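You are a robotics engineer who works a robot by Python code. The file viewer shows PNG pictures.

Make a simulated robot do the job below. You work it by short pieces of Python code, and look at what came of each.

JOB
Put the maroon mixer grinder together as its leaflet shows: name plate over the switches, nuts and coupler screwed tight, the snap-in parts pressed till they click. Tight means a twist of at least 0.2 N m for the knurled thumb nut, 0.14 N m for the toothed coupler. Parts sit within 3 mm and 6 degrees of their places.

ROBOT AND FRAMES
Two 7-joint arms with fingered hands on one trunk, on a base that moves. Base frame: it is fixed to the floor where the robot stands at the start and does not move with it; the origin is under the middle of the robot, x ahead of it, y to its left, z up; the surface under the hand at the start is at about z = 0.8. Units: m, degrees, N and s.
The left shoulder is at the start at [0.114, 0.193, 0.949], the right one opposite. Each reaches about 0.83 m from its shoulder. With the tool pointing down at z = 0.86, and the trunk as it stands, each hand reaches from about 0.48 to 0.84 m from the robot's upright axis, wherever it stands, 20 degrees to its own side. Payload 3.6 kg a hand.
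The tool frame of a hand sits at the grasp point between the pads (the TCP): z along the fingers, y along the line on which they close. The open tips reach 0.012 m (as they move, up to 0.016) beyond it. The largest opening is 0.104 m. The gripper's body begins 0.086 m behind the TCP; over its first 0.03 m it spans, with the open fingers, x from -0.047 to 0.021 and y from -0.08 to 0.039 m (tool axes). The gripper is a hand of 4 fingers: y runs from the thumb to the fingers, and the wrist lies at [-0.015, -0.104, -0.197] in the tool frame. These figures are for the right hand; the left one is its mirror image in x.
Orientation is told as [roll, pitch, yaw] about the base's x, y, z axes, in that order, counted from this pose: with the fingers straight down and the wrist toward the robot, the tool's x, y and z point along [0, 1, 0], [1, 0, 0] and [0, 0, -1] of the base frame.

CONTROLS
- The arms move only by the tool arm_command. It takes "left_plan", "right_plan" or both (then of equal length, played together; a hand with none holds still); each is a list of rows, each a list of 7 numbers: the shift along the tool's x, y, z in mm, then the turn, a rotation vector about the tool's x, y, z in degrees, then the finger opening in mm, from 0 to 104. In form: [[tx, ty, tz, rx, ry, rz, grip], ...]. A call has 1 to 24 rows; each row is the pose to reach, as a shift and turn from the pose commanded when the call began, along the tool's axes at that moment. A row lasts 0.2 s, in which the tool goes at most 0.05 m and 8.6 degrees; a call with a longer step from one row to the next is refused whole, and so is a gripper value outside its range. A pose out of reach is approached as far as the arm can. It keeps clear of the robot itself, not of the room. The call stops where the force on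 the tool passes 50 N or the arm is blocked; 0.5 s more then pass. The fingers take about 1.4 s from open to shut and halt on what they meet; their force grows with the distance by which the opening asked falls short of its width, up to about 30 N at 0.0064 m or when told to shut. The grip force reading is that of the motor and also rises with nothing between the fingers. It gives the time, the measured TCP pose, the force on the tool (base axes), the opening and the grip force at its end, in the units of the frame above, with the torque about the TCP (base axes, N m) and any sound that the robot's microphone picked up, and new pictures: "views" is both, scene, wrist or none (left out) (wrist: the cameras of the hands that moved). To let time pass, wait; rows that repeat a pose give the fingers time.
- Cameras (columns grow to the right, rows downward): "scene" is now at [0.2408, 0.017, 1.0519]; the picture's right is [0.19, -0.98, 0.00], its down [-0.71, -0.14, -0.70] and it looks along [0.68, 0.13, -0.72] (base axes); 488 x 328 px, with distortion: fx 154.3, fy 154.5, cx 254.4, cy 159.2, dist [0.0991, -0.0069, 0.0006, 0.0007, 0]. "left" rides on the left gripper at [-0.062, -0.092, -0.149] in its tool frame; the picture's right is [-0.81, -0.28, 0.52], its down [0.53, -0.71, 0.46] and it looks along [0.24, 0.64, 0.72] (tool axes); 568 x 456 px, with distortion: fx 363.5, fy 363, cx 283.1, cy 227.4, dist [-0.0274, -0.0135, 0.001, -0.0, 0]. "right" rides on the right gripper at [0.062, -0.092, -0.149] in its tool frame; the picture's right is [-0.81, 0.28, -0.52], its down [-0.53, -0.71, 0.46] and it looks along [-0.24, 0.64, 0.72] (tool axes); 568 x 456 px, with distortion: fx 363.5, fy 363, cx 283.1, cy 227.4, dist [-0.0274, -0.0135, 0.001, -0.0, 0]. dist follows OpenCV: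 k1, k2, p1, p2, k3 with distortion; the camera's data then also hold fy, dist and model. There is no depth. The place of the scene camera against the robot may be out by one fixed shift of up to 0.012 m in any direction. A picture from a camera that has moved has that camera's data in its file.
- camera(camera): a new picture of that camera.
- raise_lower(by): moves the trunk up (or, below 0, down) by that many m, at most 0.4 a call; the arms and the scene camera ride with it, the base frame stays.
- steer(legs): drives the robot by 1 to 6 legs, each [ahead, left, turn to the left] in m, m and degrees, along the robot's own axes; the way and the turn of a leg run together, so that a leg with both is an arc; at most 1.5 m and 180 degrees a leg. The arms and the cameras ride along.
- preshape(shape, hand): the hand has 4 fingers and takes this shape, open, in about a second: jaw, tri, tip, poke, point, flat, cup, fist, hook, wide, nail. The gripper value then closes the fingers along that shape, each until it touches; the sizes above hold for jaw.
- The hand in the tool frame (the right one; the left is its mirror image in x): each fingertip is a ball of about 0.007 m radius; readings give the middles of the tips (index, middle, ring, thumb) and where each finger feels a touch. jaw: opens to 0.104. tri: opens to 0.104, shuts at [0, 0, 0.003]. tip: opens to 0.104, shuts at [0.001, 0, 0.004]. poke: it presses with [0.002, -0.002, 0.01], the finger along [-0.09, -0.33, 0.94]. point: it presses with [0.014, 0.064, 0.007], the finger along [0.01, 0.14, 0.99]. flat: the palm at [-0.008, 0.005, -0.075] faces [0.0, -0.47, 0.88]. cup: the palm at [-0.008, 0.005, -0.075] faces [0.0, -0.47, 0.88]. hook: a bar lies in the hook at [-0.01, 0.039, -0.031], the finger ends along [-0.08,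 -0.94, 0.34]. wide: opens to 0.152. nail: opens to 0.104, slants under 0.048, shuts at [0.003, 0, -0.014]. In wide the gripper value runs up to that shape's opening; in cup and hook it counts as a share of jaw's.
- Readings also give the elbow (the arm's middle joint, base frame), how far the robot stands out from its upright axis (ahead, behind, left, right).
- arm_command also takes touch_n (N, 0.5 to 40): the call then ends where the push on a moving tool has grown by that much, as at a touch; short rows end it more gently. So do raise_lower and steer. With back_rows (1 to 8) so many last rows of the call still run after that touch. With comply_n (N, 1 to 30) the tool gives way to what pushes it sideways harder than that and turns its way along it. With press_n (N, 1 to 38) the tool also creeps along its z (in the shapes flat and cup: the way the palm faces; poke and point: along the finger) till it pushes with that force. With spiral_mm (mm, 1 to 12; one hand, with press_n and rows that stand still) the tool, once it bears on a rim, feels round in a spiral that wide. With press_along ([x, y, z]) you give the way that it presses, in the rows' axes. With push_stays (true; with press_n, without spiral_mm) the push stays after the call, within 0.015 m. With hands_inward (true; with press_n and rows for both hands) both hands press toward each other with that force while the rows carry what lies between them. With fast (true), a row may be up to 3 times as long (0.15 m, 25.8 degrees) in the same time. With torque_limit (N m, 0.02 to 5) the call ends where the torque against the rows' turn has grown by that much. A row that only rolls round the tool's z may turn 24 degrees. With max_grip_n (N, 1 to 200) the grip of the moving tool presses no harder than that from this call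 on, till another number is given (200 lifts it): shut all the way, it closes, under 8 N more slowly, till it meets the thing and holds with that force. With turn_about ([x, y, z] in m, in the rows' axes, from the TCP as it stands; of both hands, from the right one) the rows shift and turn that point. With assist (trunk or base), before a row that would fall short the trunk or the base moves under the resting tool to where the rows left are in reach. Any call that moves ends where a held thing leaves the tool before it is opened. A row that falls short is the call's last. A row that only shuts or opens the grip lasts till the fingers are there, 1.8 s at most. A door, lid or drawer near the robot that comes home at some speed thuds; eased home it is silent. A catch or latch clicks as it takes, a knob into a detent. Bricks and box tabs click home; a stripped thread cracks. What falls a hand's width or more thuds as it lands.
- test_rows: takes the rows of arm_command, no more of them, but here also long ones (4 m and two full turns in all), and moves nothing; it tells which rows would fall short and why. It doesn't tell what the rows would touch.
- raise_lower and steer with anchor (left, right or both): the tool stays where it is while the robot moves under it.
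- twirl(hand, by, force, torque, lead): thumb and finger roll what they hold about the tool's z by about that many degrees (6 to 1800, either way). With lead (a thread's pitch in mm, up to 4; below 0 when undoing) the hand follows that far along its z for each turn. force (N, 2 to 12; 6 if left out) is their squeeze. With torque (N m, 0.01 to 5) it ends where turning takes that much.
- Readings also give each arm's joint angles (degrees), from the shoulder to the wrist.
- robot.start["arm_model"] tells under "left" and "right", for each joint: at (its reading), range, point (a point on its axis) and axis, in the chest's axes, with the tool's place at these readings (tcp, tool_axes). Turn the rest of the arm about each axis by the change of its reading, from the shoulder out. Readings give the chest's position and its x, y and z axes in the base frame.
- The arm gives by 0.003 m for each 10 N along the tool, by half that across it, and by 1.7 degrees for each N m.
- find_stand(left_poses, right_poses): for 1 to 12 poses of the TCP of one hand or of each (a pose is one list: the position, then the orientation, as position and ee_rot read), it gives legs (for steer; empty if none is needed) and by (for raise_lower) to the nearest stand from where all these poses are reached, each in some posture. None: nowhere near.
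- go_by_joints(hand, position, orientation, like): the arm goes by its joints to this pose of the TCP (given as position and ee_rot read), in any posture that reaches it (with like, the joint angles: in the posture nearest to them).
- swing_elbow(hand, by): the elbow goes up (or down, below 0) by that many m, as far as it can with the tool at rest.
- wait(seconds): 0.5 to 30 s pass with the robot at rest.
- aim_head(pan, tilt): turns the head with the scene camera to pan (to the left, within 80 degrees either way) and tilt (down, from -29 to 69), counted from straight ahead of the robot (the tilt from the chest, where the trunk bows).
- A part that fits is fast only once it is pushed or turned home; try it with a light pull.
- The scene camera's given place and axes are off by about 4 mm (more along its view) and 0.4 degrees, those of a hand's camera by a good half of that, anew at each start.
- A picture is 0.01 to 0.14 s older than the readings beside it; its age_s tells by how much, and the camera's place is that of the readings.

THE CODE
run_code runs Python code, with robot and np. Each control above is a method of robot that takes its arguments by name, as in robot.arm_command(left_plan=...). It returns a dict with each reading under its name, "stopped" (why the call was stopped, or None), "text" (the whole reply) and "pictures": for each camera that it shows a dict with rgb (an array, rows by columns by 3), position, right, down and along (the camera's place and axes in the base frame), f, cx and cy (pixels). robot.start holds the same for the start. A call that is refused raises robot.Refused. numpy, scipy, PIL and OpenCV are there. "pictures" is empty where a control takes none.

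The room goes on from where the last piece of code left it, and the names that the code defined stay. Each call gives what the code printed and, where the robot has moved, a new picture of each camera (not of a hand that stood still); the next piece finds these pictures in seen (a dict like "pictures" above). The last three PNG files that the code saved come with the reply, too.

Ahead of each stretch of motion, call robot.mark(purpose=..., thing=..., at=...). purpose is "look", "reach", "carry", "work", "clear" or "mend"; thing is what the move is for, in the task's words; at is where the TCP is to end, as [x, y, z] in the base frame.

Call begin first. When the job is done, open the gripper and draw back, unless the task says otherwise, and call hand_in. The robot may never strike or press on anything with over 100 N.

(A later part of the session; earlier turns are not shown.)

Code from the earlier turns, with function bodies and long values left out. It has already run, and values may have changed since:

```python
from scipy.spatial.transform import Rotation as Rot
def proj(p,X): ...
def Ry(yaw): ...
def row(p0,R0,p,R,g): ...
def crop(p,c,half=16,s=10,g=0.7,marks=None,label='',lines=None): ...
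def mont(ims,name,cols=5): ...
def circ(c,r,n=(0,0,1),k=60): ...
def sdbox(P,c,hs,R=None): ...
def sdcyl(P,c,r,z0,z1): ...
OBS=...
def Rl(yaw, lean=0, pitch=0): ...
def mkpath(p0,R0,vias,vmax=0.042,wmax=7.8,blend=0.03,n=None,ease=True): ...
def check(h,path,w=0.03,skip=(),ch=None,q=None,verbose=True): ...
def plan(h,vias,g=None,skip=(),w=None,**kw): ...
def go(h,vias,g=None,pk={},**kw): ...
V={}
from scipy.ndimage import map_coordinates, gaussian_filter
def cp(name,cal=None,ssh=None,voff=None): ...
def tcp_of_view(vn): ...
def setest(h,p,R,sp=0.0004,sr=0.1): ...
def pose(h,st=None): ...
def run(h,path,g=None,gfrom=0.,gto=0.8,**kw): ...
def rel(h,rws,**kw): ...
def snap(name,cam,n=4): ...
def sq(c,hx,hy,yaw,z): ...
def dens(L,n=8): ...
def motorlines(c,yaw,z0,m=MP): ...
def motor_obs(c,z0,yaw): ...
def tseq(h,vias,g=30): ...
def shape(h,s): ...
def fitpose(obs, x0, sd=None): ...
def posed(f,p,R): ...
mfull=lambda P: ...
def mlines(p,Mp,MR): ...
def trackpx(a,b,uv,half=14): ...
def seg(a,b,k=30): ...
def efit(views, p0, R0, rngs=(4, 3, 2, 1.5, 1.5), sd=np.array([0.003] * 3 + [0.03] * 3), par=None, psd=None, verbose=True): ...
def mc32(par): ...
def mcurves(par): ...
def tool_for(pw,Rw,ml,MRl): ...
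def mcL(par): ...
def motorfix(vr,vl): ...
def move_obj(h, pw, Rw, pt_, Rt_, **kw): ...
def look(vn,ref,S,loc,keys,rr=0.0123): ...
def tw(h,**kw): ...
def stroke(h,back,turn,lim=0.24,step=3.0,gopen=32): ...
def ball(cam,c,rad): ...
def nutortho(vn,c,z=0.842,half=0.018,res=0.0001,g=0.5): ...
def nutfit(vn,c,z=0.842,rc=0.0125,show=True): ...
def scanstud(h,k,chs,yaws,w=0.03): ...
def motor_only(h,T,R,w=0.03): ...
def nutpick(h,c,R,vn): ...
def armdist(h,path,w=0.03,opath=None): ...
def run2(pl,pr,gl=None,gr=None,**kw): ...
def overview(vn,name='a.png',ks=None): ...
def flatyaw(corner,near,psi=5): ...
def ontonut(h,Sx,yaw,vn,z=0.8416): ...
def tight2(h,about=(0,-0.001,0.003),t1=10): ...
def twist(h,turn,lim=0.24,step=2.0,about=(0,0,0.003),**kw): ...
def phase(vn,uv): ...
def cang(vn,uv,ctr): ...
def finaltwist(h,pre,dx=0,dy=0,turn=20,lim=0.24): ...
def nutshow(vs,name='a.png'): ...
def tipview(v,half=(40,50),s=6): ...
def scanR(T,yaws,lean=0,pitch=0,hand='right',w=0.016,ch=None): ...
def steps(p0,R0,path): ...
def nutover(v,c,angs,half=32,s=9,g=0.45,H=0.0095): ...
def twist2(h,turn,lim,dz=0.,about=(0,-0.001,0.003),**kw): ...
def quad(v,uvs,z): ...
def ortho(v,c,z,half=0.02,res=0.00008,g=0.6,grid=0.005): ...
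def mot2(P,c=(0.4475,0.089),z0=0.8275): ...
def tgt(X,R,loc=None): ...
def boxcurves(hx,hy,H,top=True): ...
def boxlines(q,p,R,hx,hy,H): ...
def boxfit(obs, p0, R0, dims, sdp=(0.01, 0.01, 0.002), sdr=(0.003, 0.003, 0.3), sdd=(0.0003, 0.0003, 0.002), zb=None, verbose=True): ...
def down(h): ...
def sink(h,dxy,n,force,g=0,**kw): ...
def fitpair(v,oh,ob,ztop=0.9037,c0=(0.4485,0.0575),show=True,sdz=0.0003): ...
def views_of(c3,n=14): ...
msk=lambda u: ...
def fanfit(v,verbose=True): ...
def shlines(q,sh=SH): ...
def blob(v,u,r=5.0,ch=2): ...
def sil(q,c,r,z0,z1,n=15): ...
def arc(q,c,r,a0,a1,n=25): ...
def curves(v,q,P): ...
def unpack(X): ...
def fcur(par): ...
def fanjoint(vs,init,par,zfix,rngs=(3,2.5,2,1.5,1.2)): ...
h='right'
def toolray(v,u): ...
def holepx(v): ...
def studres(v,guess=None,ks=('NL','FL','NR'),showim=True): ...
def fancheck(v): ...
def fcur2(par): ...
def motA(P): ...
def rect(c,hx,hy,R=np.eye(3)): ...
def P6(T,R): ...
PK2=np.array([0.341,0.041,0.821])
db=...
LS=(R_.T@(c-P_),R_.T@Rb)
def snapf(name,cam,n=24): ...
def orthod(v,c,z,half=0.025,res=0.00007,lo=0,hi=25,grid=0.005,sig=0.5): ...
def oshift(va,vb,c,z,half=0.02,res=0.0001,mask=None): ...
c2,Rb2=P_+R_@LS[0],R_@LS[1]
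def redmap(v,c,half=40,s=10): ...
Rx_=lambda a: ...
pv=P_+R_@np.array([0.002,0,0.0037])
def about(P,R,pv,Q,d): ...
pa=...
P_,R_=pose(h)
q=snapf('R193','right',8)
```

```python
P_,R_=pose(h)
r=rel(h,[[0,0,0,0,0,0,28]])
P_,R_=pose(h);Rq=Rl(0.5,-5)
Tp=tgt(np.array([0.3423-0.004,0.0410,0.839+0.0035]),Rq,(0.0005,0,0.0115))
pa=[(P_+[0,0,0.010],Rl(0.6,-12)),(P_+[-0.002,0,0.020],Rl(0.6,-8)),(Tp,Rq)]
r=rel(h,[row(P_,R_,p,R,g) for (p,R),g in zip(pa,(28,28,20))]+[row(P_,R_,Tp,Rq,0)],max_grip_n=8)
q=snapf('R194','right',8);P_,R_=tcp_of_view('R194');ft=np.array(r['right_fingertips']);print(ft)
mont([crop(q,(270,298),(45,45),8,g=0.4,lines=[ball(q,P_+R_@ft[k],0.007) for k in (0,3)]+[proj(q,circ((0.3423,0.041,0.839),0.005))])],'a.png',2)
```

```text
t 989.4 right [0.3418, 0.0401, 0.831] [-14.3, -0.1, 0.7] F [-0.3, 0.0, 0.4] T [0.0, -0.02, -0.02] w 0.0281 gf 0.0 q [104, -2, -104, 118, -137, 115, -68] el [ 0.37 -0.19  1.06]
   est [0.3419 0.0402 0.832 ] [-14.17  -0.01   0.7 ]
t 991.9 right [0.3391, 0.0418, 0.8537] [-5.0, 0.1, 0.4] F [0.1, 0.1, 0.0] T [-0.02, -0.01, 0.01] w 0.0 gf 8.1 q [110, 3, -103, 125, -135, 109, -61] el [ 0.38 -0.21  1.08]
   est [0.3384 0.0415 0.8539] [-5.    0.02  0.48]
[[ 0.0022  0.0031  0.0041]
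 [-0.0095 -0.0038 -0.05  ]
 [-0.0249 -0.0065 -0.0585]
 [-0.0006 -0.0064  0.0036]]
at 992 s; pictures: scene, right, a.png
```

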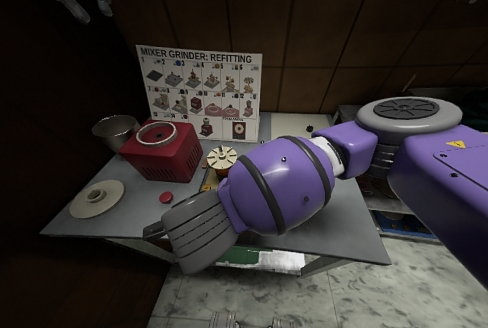

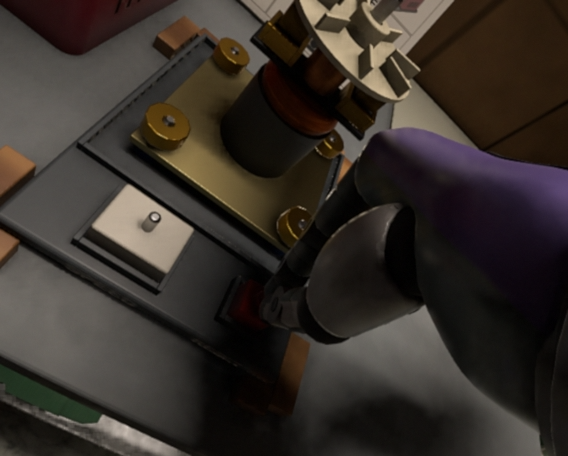

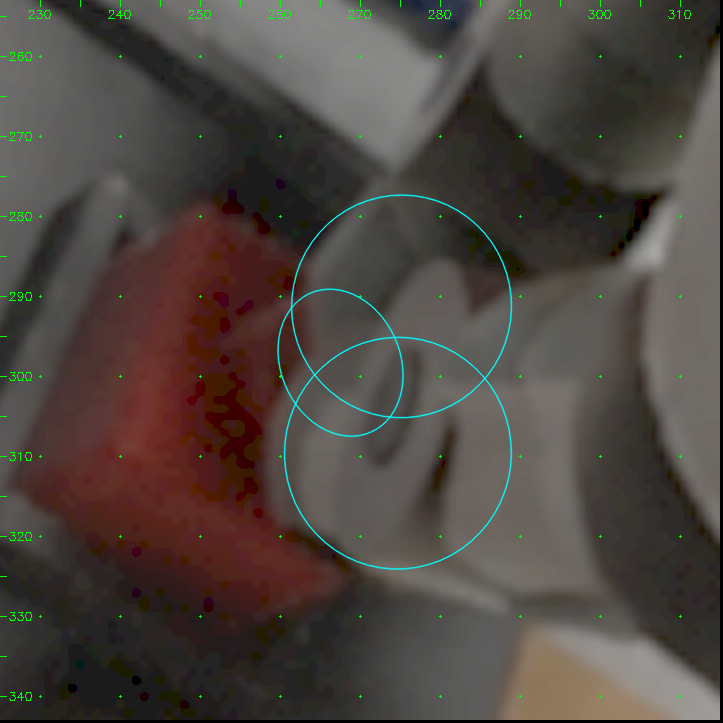

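```python
r=sink(h,(0.3,-1.5),12,14)
q=snapf('R195','right',8);P_,R_=tcp_of_view('R195')
mont([crop(q,(270,298),(45,45),8,g=0.4,lines=boxlines(q,np.array([0.3423,0.041,0.8312]),np.eye(3),0.0095,0.0095,0.0102))],'a.png',2)
```

```text
t 994.5 right [0.3398, 0.0404, 0.846] [-4.8, -0.2, 0.3] F [0.5, -2.9, 14.7] T [0.0, -0.02, -0.04] w 0.0 gf 4.9 q [109, 3, -105, 125, -137, 108, -61] el [ 0.37 -0.21  1.08]
  >> right_touch: [[0.0029, -0.0003, 0.0061], -, -, -]
  >> heard: snap
   est [0.3398 0.0404 0.846 ] [-4.8 -0.2  0.3]
[0.0019, 0.0007, 0.0018] [-0.0007, -0.0076, 0.0047]
at 995 s; pictures: scene, right, a.png
```

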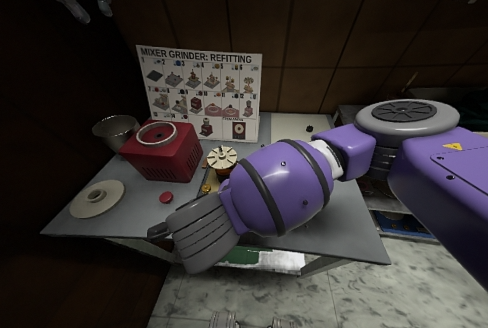

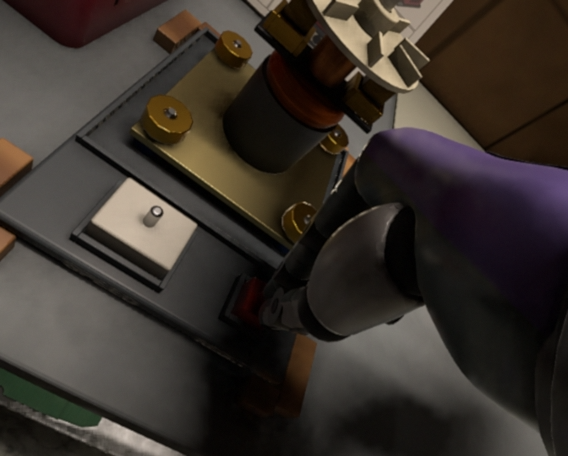

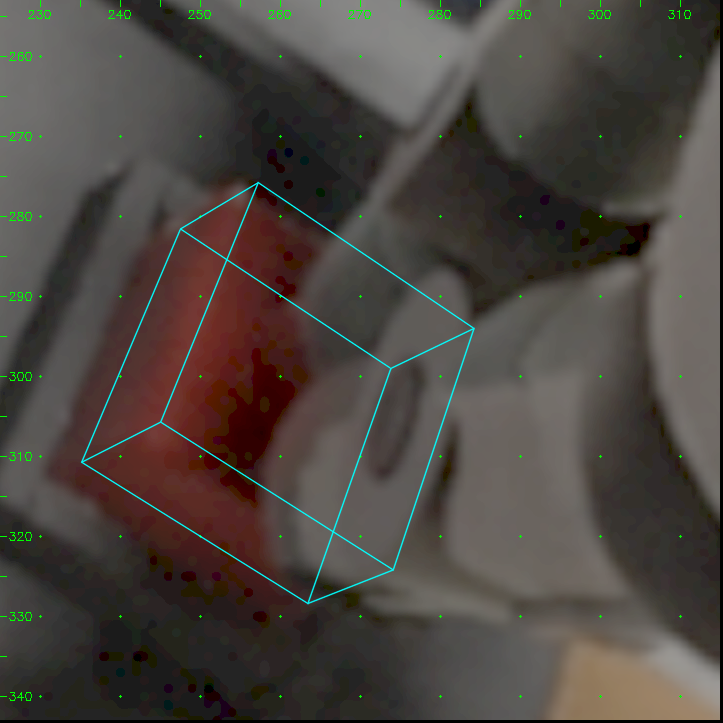

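```python
OBS['red']=lambda P:np.minimum(sdbox(P,(0.342,0.041,0.8225),(0.01,0.01,0.009)),sdcyl(P,(0.342,0.041),0.005,0.83,0.838))
P_,R_=pose(h);setest(h,P_-[0,-0.0004,0.0045],Rl(0.5,-5),0.0015,0.3);P_,R_=pose(h)
KN=np.array([0.6288,-0.2705,0.822]);Rk=Ry(-8)
vias=[(P_+[-0.002,0,0.04],R_),(np.array([0.36,-0.04,0.895]),Rl(0,-3)),(np.array([0.58,-0.235,0.89]),Rk),(np.r_[KN[:2],0.856],Rk)]
pa=plan(h,vias,45,skip=('table','red'),blend=0.04);print([p.round(3).tolist() for p,_ in pa])
robot.mark(purpose='reach',thing='black knob',at=[0.6288,-0.2705,0.819])
gs=np.clip(np.linspace(-25,60,len(pa)),0,60)
check(h,pa[:5],0.02,skip=('table','red'))
```

```text
check right 14 rows; unreach [] clear [(0.012, 'nNR', 'row0', 's0'), (0.025, 'knob', 'row13', 's4'), (0.025, 'motor', 'row0', 's0')] q [ 115.   48. -101.   90. -127.   55. -115.]
every row is in reach
[[0.34, 0.039, 0.859], [0.343, 0.022, 0.883], [0.353, -0.013, 0.89], [0.37, -0.046, 0.894], [0.397, -0.073, 0.894], [0.426, -0.098, 0.894], [0.455, -0.124, 0.893], [0.484, -0.15, 0.892], [0.513, -0.176, 0.892], [0.542, -0.201, 0.891], [0.571, -0.226, 0.889], [0.599, -0.249, 0.877], [0.619, -0.264, 0.863], [0.629, -0.27, 0.856]]
check right 5 rows; unreach [] clear [(0.023, 'nNR', 'row0', 's0'), (0.032, 'motor', 'row0', 's2'), (0.049, 'sw', 'row0', 's4')] q [ 116.   31. -100.  137. -135.   98.  -73.]
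at 995 s; pictures: scene
```

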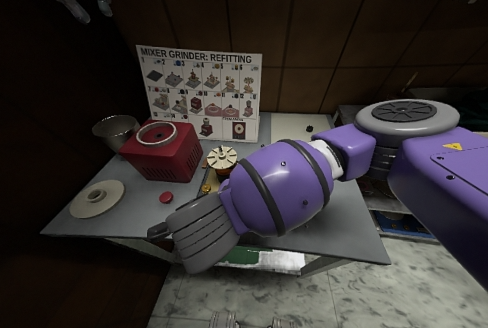

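```python
r=rel(h,[row(P_,R_,p,R,g) for (p,R),g in zip(pa,gs)])
shape(h,'tri')
q=snap('R196','right',6)
def knobl(q,c,r=0.014,H=0.017,R=np.eye(3)): return [proj(q,circ(c,r,R[:,2])),proj(q,circ(c-R[:,2]*H,r,R[:,2]))]
mont([crop(q,(255,305),(45,45),9,g=0.45,lines=knobl(q,KN)),crop(cp('R140'),(255,235),(45,45),9,g=0.45,lines=knobl(cp('R140'),KN))],'a.png',2)
```

```text
t 997.8 right [0.6263, -0.2726, 0.8565] [-0.1, 0.1, -8.0] F [-0.3, 0.4, 0.0] T [0.0, 0.01, 0.01] w 0.0556 gf 0.1 q [123, 47, -113, 90, -124, 50, -111] el [ 0.3  -0.43  1.16]
   est [ 0.6268 -0.2722  0.8564] [-0.08  0.08 -8.  ]
t 998.7 right [0.6264, -0.2728, 0.8564] [-0.2, 0.0, -8.0] F [0.4, -0.4, -0.7] T [0.01, -0.01, 0.02] w 0.0952 gf 0.1 q [123, 47, -113, 90, -124, 50, -111] el [ 0.3  -0.43  1.15]
[[0.0093, 0.0588, 0.0028], [-0.0089, 0.0542, 0.0038], [-0.0256, -0.0065, -0.0561], [-0.0002, -0.0591, 0.0017]]
at 1002 s; pictures: scene, right, a.png
```

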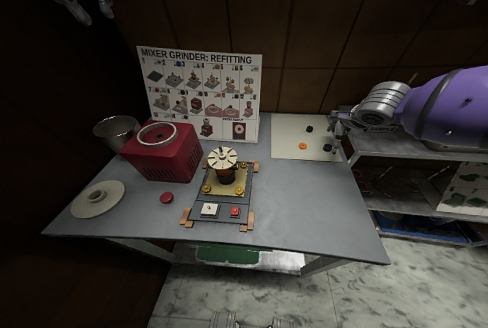

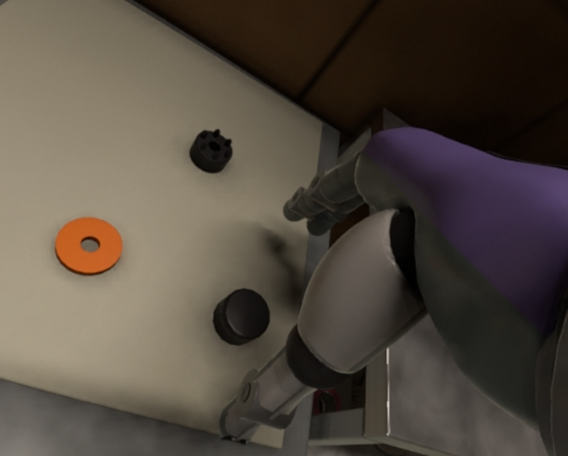

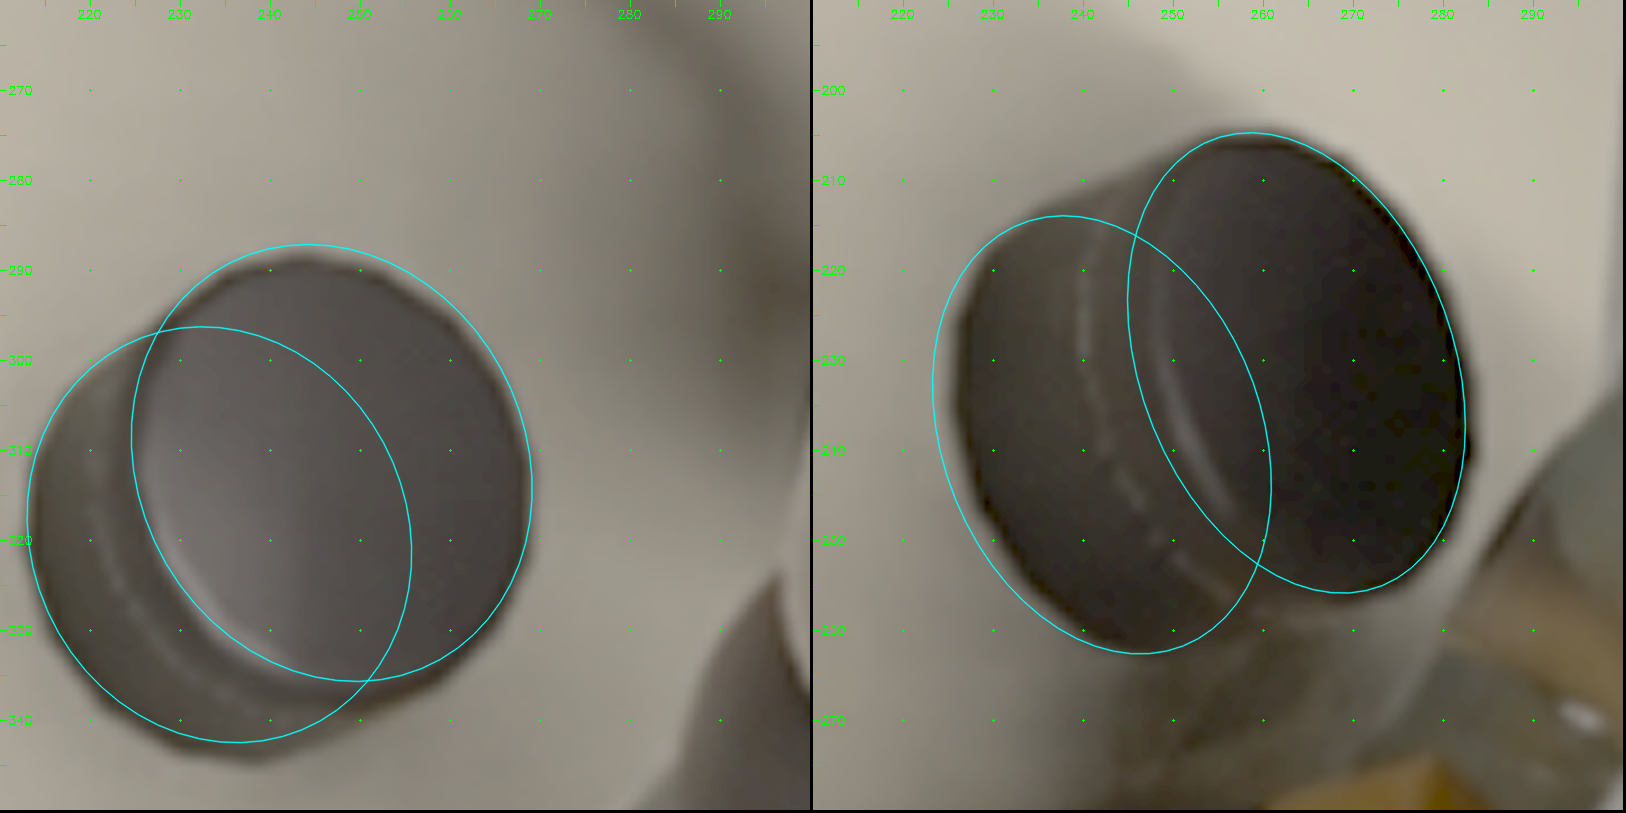

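```python
KN=np.array([0.6278,-0.2708,0.8215])
T=tgt(np.r_[KN[:2],0.8158],Rk,(0,-0.0003,0.0035))
P_,R_=pose(h);pa=mkpath(P_,R_,[(T,Rk)],vmax=0.009);gs=np.linspace(85,38,len(pa))
r=rel(h,[row(P_,R_,p,R,g) for (p,R),g in zip(pa,gs)],touch_n=6)
q=snap('R197','right',6)
mont([crop(q,(275,298),(50,50),8,g=0.45,lines=knobl(q,KN,H=0.0162))],'a.png',2)
```

```text
t 1006.4 right [0.626, -0.2713, 0.8189] [-0.2, 0.0, -8.1] F [-0.3, -0.6, 1.3] T [0.0, 0.01, 0.0] w 0.0432 gf 1.3 q [119, 45, -114, 87, -128, 47, -108] el [ 0.31 -0.43  1.13]
   est [ 0.6274 -0.271   0.8192] [-0.07  0.   -8.03]
at 1006 s; pictures: scene, right, a.png
```

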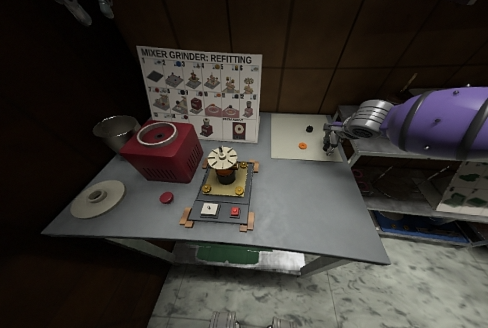

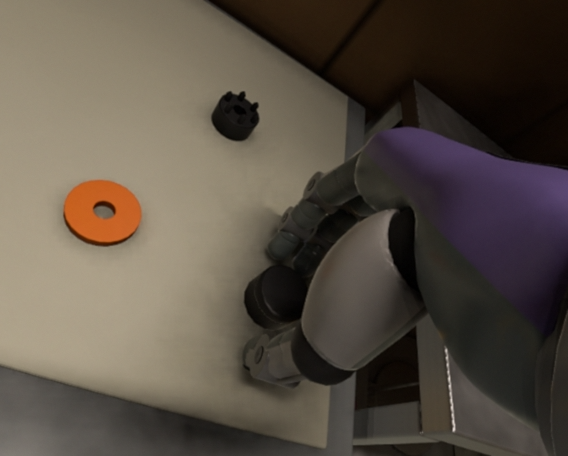

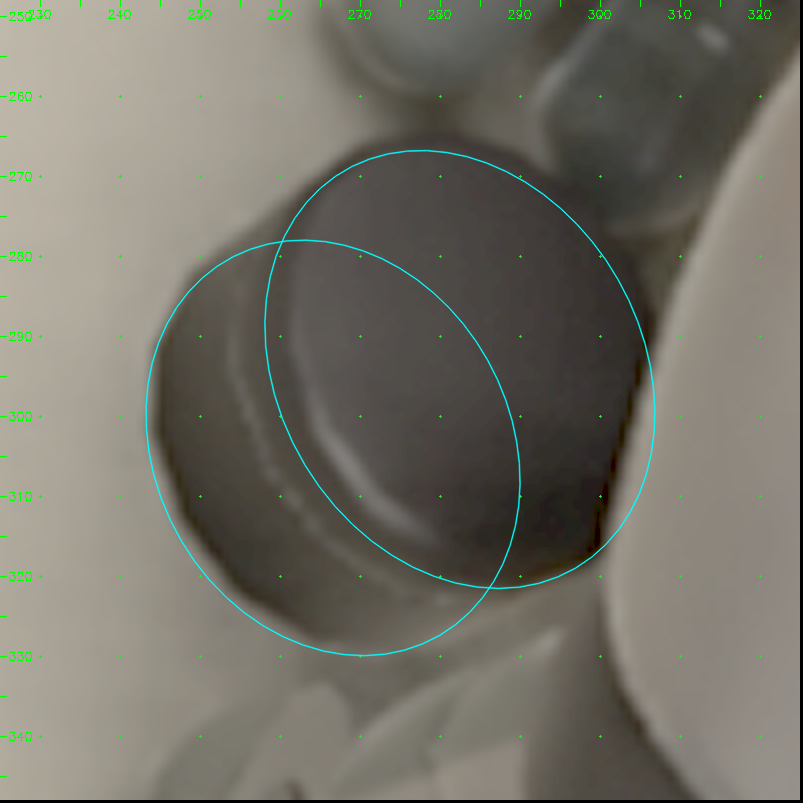

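```python
r=rel(h,[[0,0,0,0,0,0,0]],max_grip_n=12)
q=snap('R198','right',8);print(r['right_fingertips'])
def kcur(q,p,R,par):
    # silhouette arcs of the knob in its own frame (origin: bottom centre)
    r_,H_=par;d=R.T@(p-q['position']);b=np.arctan2(d[1],d[0]);A=lambda z,a0,a1,n:np.c_[r_*np.cos(b+np.radians(np.linspace(a0,a1,n))),r_*np.sin(b+np.radians(np.linspace(a0,a1,n))),np.full(n,z)]
    return A
mont([crop(q,(275,298),(50,50),8,g=0.45,lines=knobl(q,KN,H=0.0162))],'a.png',2)
ims=[ortho(v,(0.3415,0.111),0.8445,half=0.012,res=0.00005,g=0.7,grid=0.002) for v in ('R189','R192','R194','R195')]+[ortho(v,(0.3415,0.111),0.8337,half=0.024,res=0.0001,g=0.7) for v in ('R189','R192','R194','R195')]
mont(ims,'b.png',4)
```

```text
t 1007.7 right [0.626, -0.2713, 0.8192] [-0.2, 0.0, -8.0] F [-0.5, -1.0, 0.3] T [-0.01, -0.01, 0.02] w 0.0234 gf 11.9 q [119, 45, -114, 87, -128, 47, -108] el [ 0.31 -0.43  1.13]
  >> right_touch: [[0.0055, 0.0132, 0.0024], [-0.0067, 0.0107, 0.003], -, [-0.0003, -0.0148, 0.0019]]
   est [ 0.6271 -0.2711  0.8191] [-0.09 -0.   -8.05]
[[0.009, 0.0174, 0.0045], [-0.0093, 0.016, 0.0039], [-0.0258, -0.0068, -0.0577], [0.0009, -0.0208, 0.0036]]
at 1008 s; pictures: scene, right, a.png, b.png
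```

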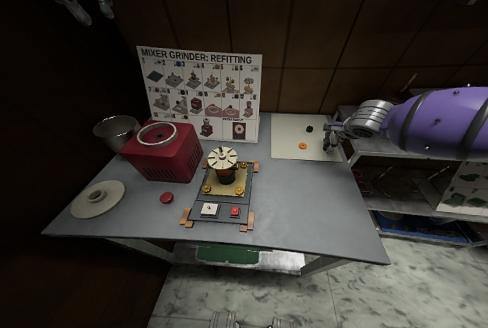

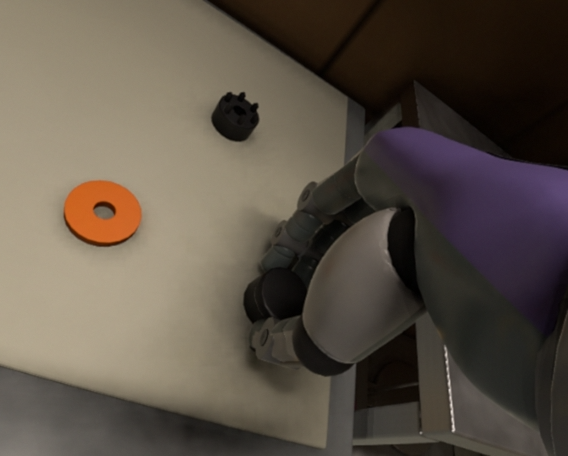

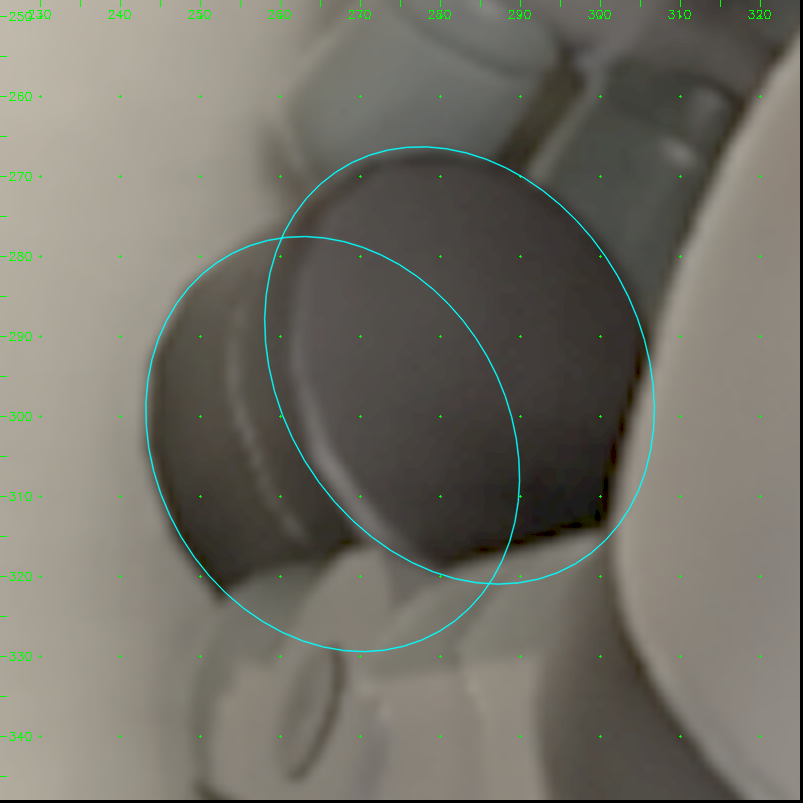

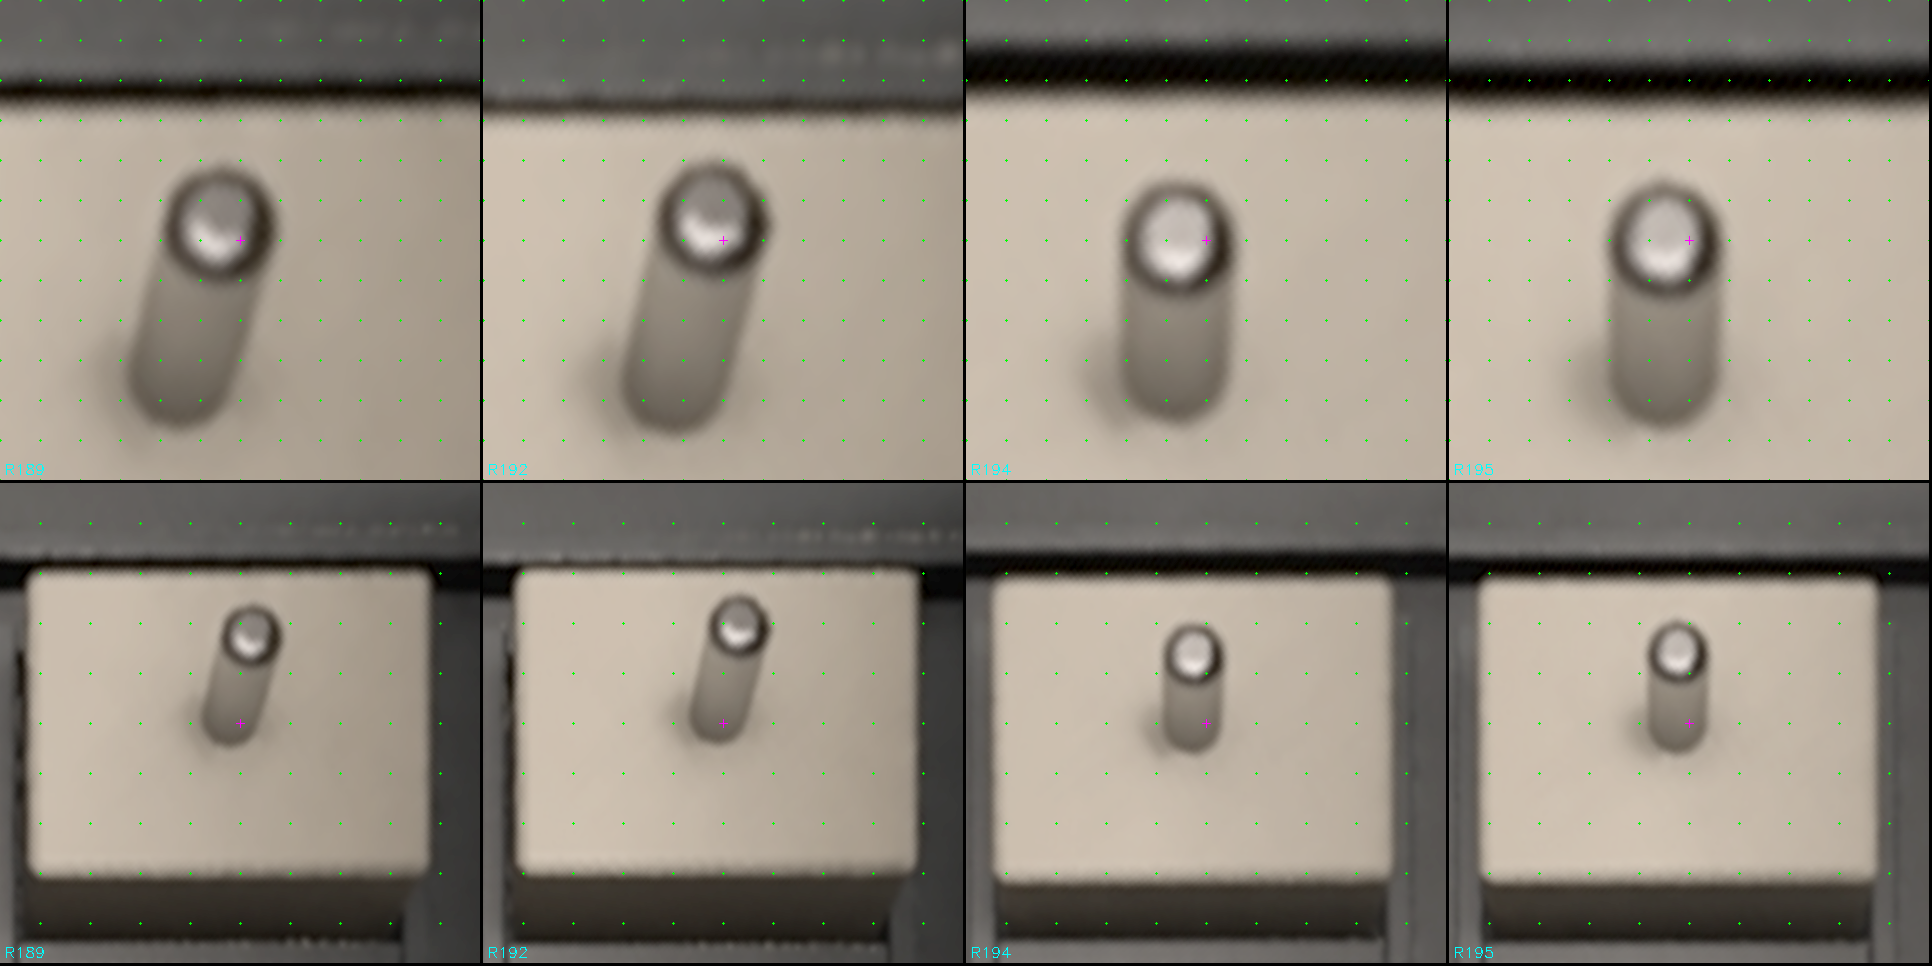

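```python
OBS.pop('knob',None)
P_,R_=tcp_of_view('R198');KL=R_.T@(np.r_[KN[:2],0.805]-P_);print(KL*1000)
SP=np.array([0.3415,0.1123,0.845]);Rq=Ry(0)
P_,R_=pose(h);Tq=tgt(SP+[0,0,0.008],Rq,KL);print(Tq)
vias=[(P_+[0,0,0.05],R_),(np.array([0.45,-0.10,0.90]),Ry(-4)),(np.array([0.335,-0.01,0.895]),Rq),(Tq+[-0.003,-0.008,0.02],Rq),(Tq,Rq)]
pa=plan(h,vias,0,w=0.03,skip=('table',),blend=0.04)
robot.mark(purpose='carry',thing='black knob',at=[0.3415,0.1123,0.848])
r=run(h,pa,0)
q=snapf('R199','right',12);P_,R_=tcp_of_view('R199')
kb=P_+R_@KL;print(kb)
SWT=np.r_[SP[:2],0.8337]
mont([crop(q,(260,300),(60,55),7,g=0.45,lines=knobl(q,kb+[0,0,0.0165],H=0.0162)+[proj(q,rect(SWT,0.01525,0.02)),proj(q,circ(SP,0.003))]),ortho('R199',SP[:2],0.8337,half=0.027,res=0.00007,g=0.5)],'a.png',2)
```

```text
[ 0.4722  0.6077 14.0412]
[0.3409 0.1118 0.867 ]
check right 16 rows; unreach [] clear [(0.019, 'sw', 'row15', 's0'), (0.026, 'motor', 'row13', 's1'), (0.029, 'nNL', 'row15', 's0')] q [ 117.   -8. -105.  115. -129.  100.  -55.]
every row is in reach
t 1011.4 right [0.3404, 0.1119, 0.8672] [0.0, 0.2, 0.0] F [-0.5, -0.6, -0.2] T [0.02, -0.03, 0.0] w 0.022 gf 12.3 q [111, -7, -101, 115, -133, 105, -60] el [ 0.37 -0.16  1.1 ]
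  >> right_touch: [[0.0072, 0.0119, 0.002], [-0.0069, 0.0122, 0.0036], -, [-0.0007, -0.0152, 0.0021]]
   est [0.3405 0.1119 0.8672] [-0.    0.15 -0.  ]
[0.3416 0.1119 0.8533]
at 1011 s; pictures: scene, right, a.png
```

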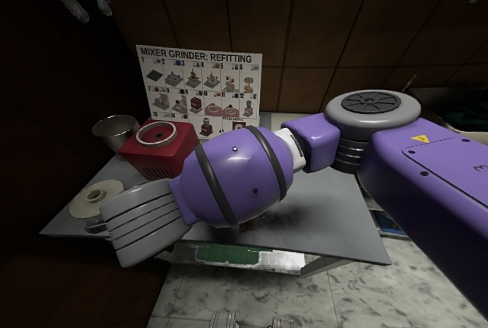

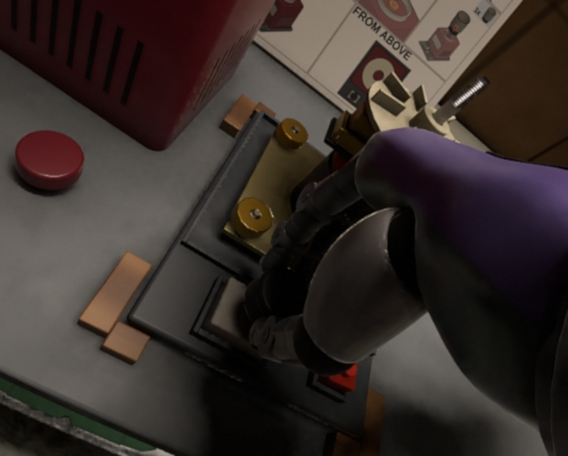

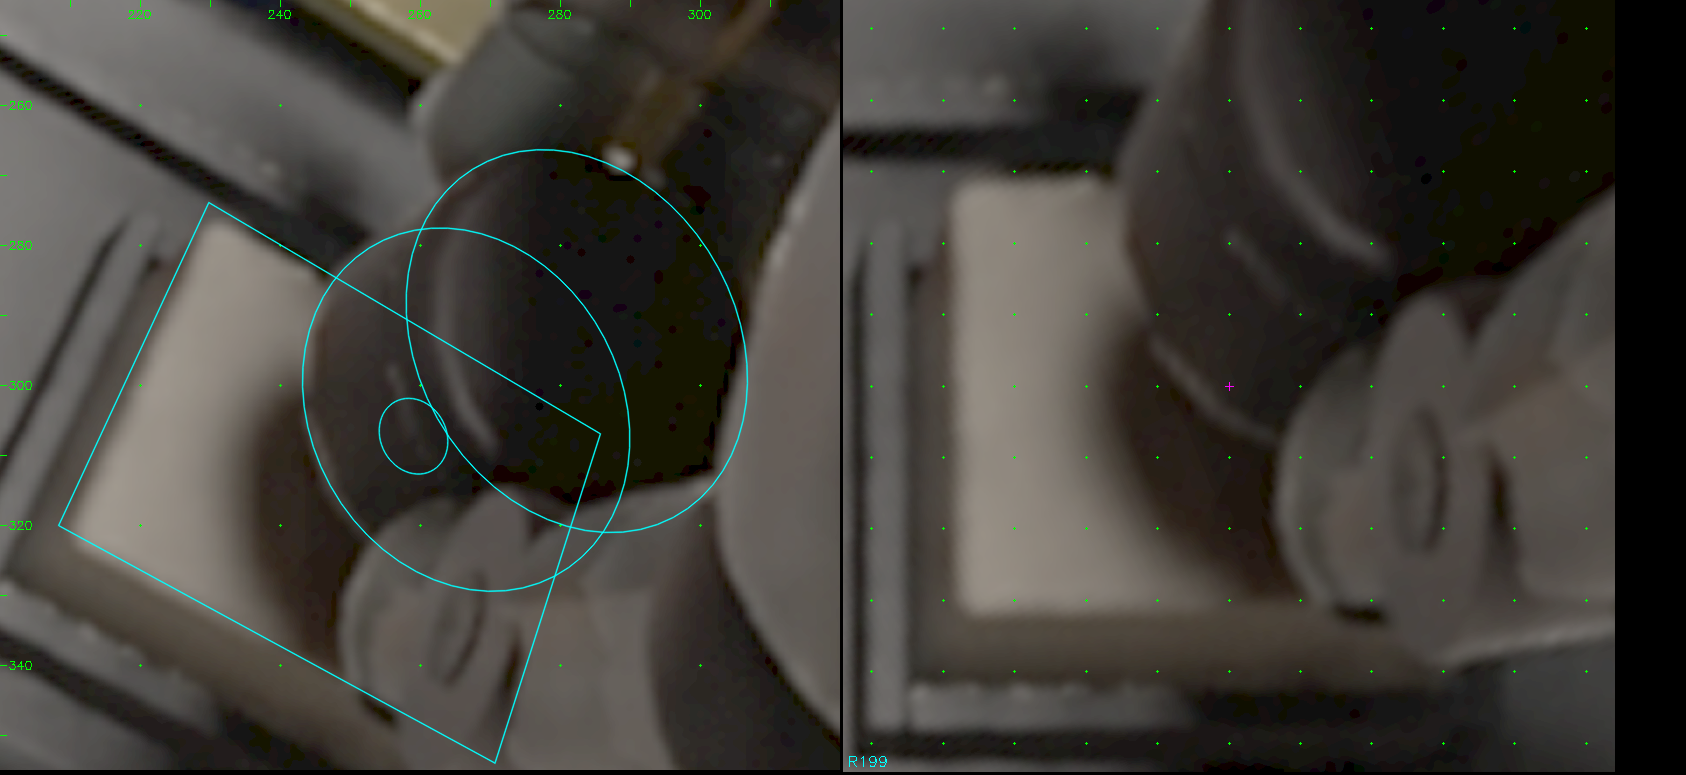

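```python
P_,R_=pose(h)
r=go(h,[(P_+[-0.001,-0.0002,-0.0062],R_)],0,pk=dict(vmax=0.005))
q=snapf('R200','right',12);P_,R_=tcp_of_view('R200')
kb=P_+R_@KL;print(kb)
print(oshift('R199','R200',(0.3255,0.1316),0.8337,0.003),oshift('R199','R200',(0.322,0.134),0.821,0.004))
mont([crop(q,(260,300),(60,55),7,g=0.45,lines=knobl(q,kb+[0,0,0.0165],H=0.0162)),ortho('R200',SP[:2],0.8337,half=0.027,res=0.00007,g=0.5)],'a.png',2)
mont([ortho(v,(tcp_of_view(v)[0]+tcp_of_view(v)[1]@KL)[:2],(tcp_of_view(v)[0]+tcp_of_view(v)[1]@KL)[2]+z,half=0.018,res=0.00007,g=0.45) for z in (0.0005,0.016) for v in ('R197','R198','R200')],'b.png',3)
```

```text
t 1012.3 right [0.3393, 0.112, 0.8599] [0.1, 0.1, 0.0] F [0.6, -0.1, -0.1] T [0.01, 0.01, -0.01] w 0.022 gf 11.9 q [108, -6, -100, 115, -136, 107, -62] el [ 0.37 -0.16  1.08]
  >> right_touch: [[0.0063, 0.011, 0.0022], [-0.0058, 0.0128, 0.0024], -, [-0.0006, -0.0153, 0.0021]]
   est [0.3398 0.1115 0.8608] [ 0.02  0.11 -0.  ]
[0.3407 0.1118 0.8467]
(array([-0.5,  0.4]), 0.993) (array([-0.7,  0.2]), 0.983)
at 1012 s; pictures: scene, right, a.png, b.png
```

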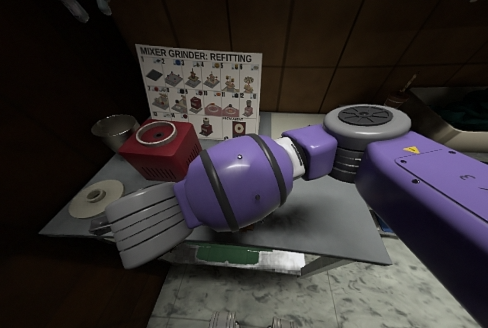

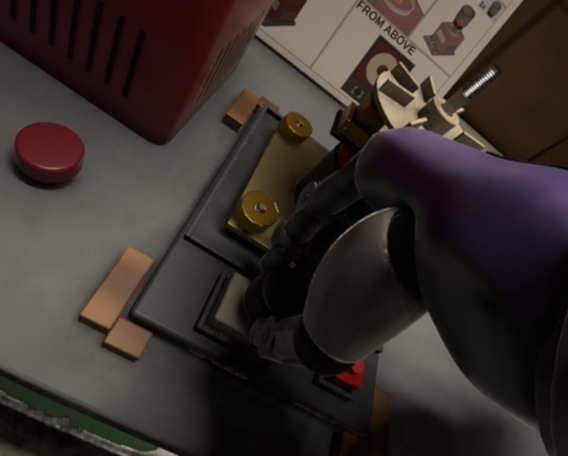

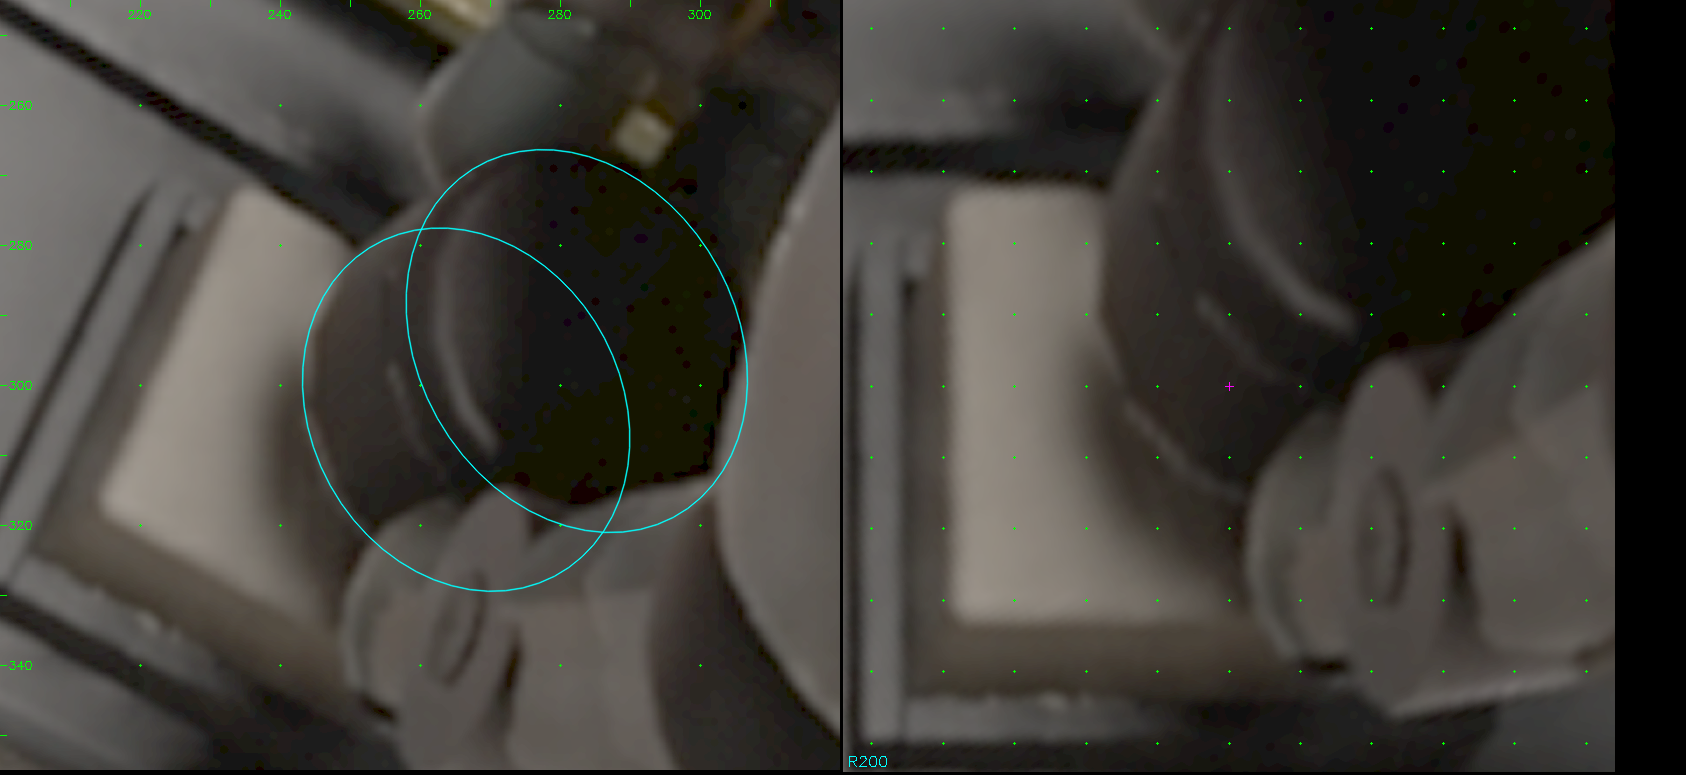

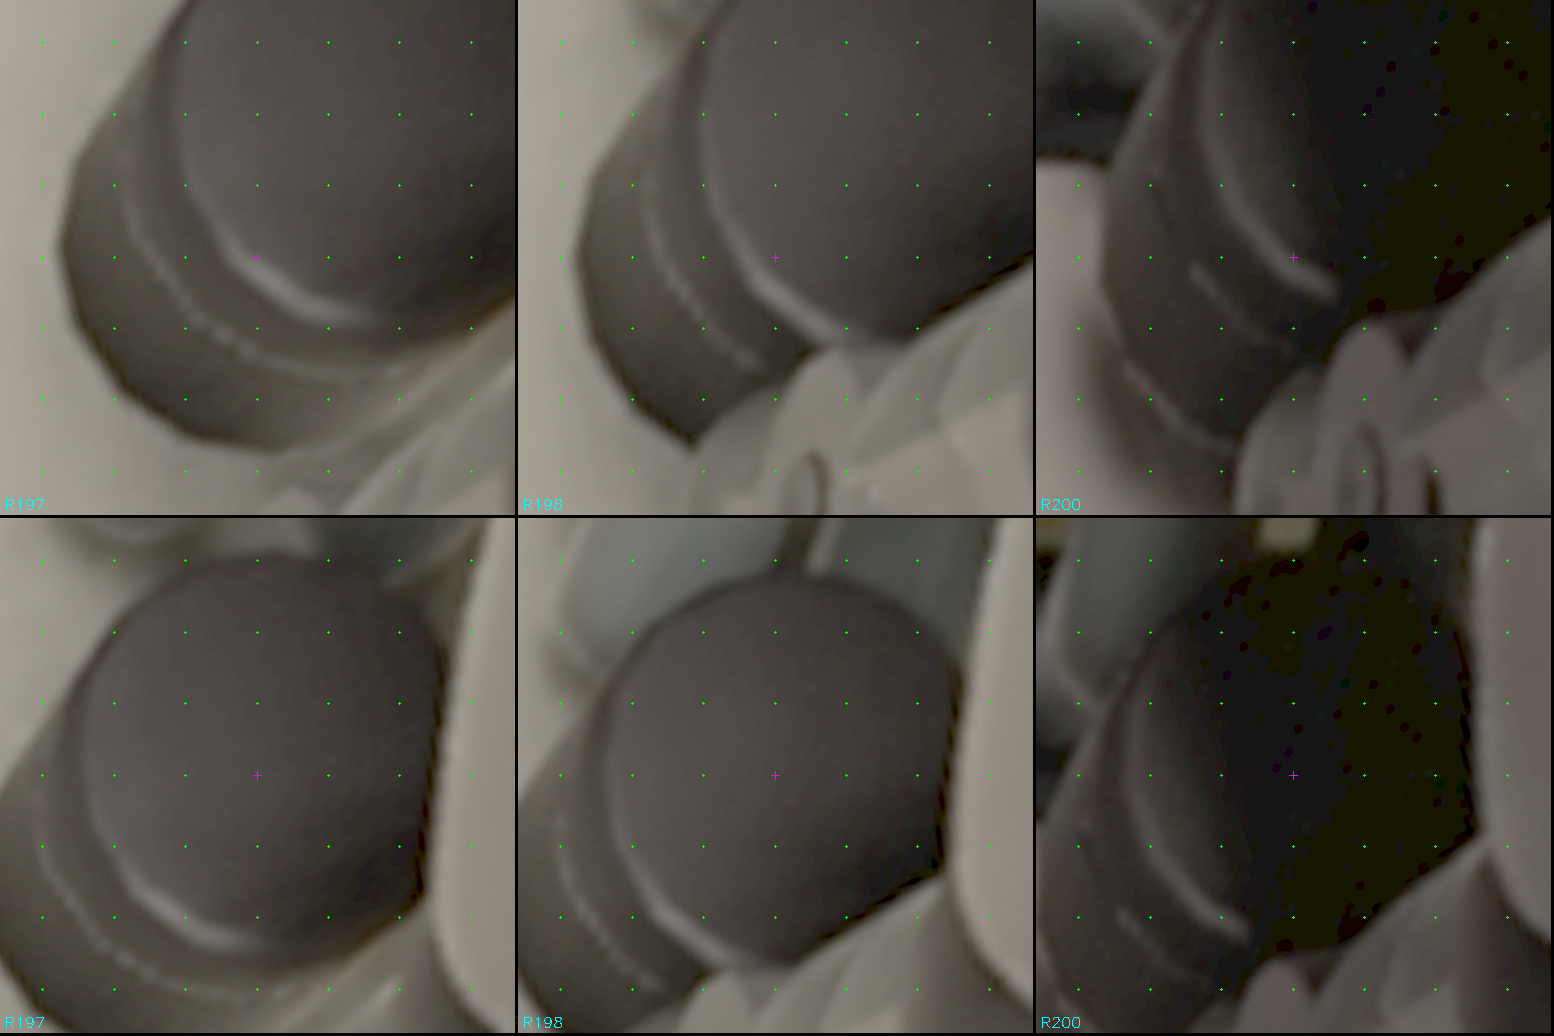

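```python
P_,R_=pose(h)
pa=[(P_+[-0.0003,0.0009,-z],R_) for z in (0.0,0.001,0.0025,0.004,0.006,0.008,0.010,0.012,0.014)]
r=run(h,pa,0,touch_n=3)
q=snapf('R201','right',12);P_,R_=tcp_of_view('R201');kb=P_+R_@KL;print(kb)
print(oshift('R199','R201',(0.3255,0.1316),0.8337,0.003),oshift('R199','R201',(0.322,0.134),0.821,0.004))
mont([crop(q,(260,300),(60,55),7,g=0.45,lines=knobl(q,kb+[0,0,0.0165],H=0.0162)),ortho('R201',SP[:2],0.8337,half=0.027,res=0.00007,g=0.5)],'a.png',2)
```

```text
STOP: stopped in row 9 (right hand): the force on the tool changed by as much as was asked; the commanded pose now lies on the row's line, as far along as the tool got
t 1014.9 right [0.34, 0.1122, 0.8482] [0.1, 0.1, 0.0] F [0.6, -1.1, 2.0] T [-0.04, -0.03, 0.0] w 0.022 gf 11.8 q [103, -6, -100, 114, -141, 108, -64] el [ 0.36 -0.17  1.06]
  >> right_touch: [[0.0072, 0.0126, 0.0029], [-0.0069, 0.0119, 0.0027], -, [-0.0013, -0.0146, 0.0024]]
   est [0.3399 0.1122 0.8482] [0.01 0.11 0.01]
[0.3407 0.1127 0.8341]
(array([-0.5,  0.1]), 0.993) (array([-0.6, -0. ]), 0.98)
at 1015 s; pictures: scene, right, a.png
```

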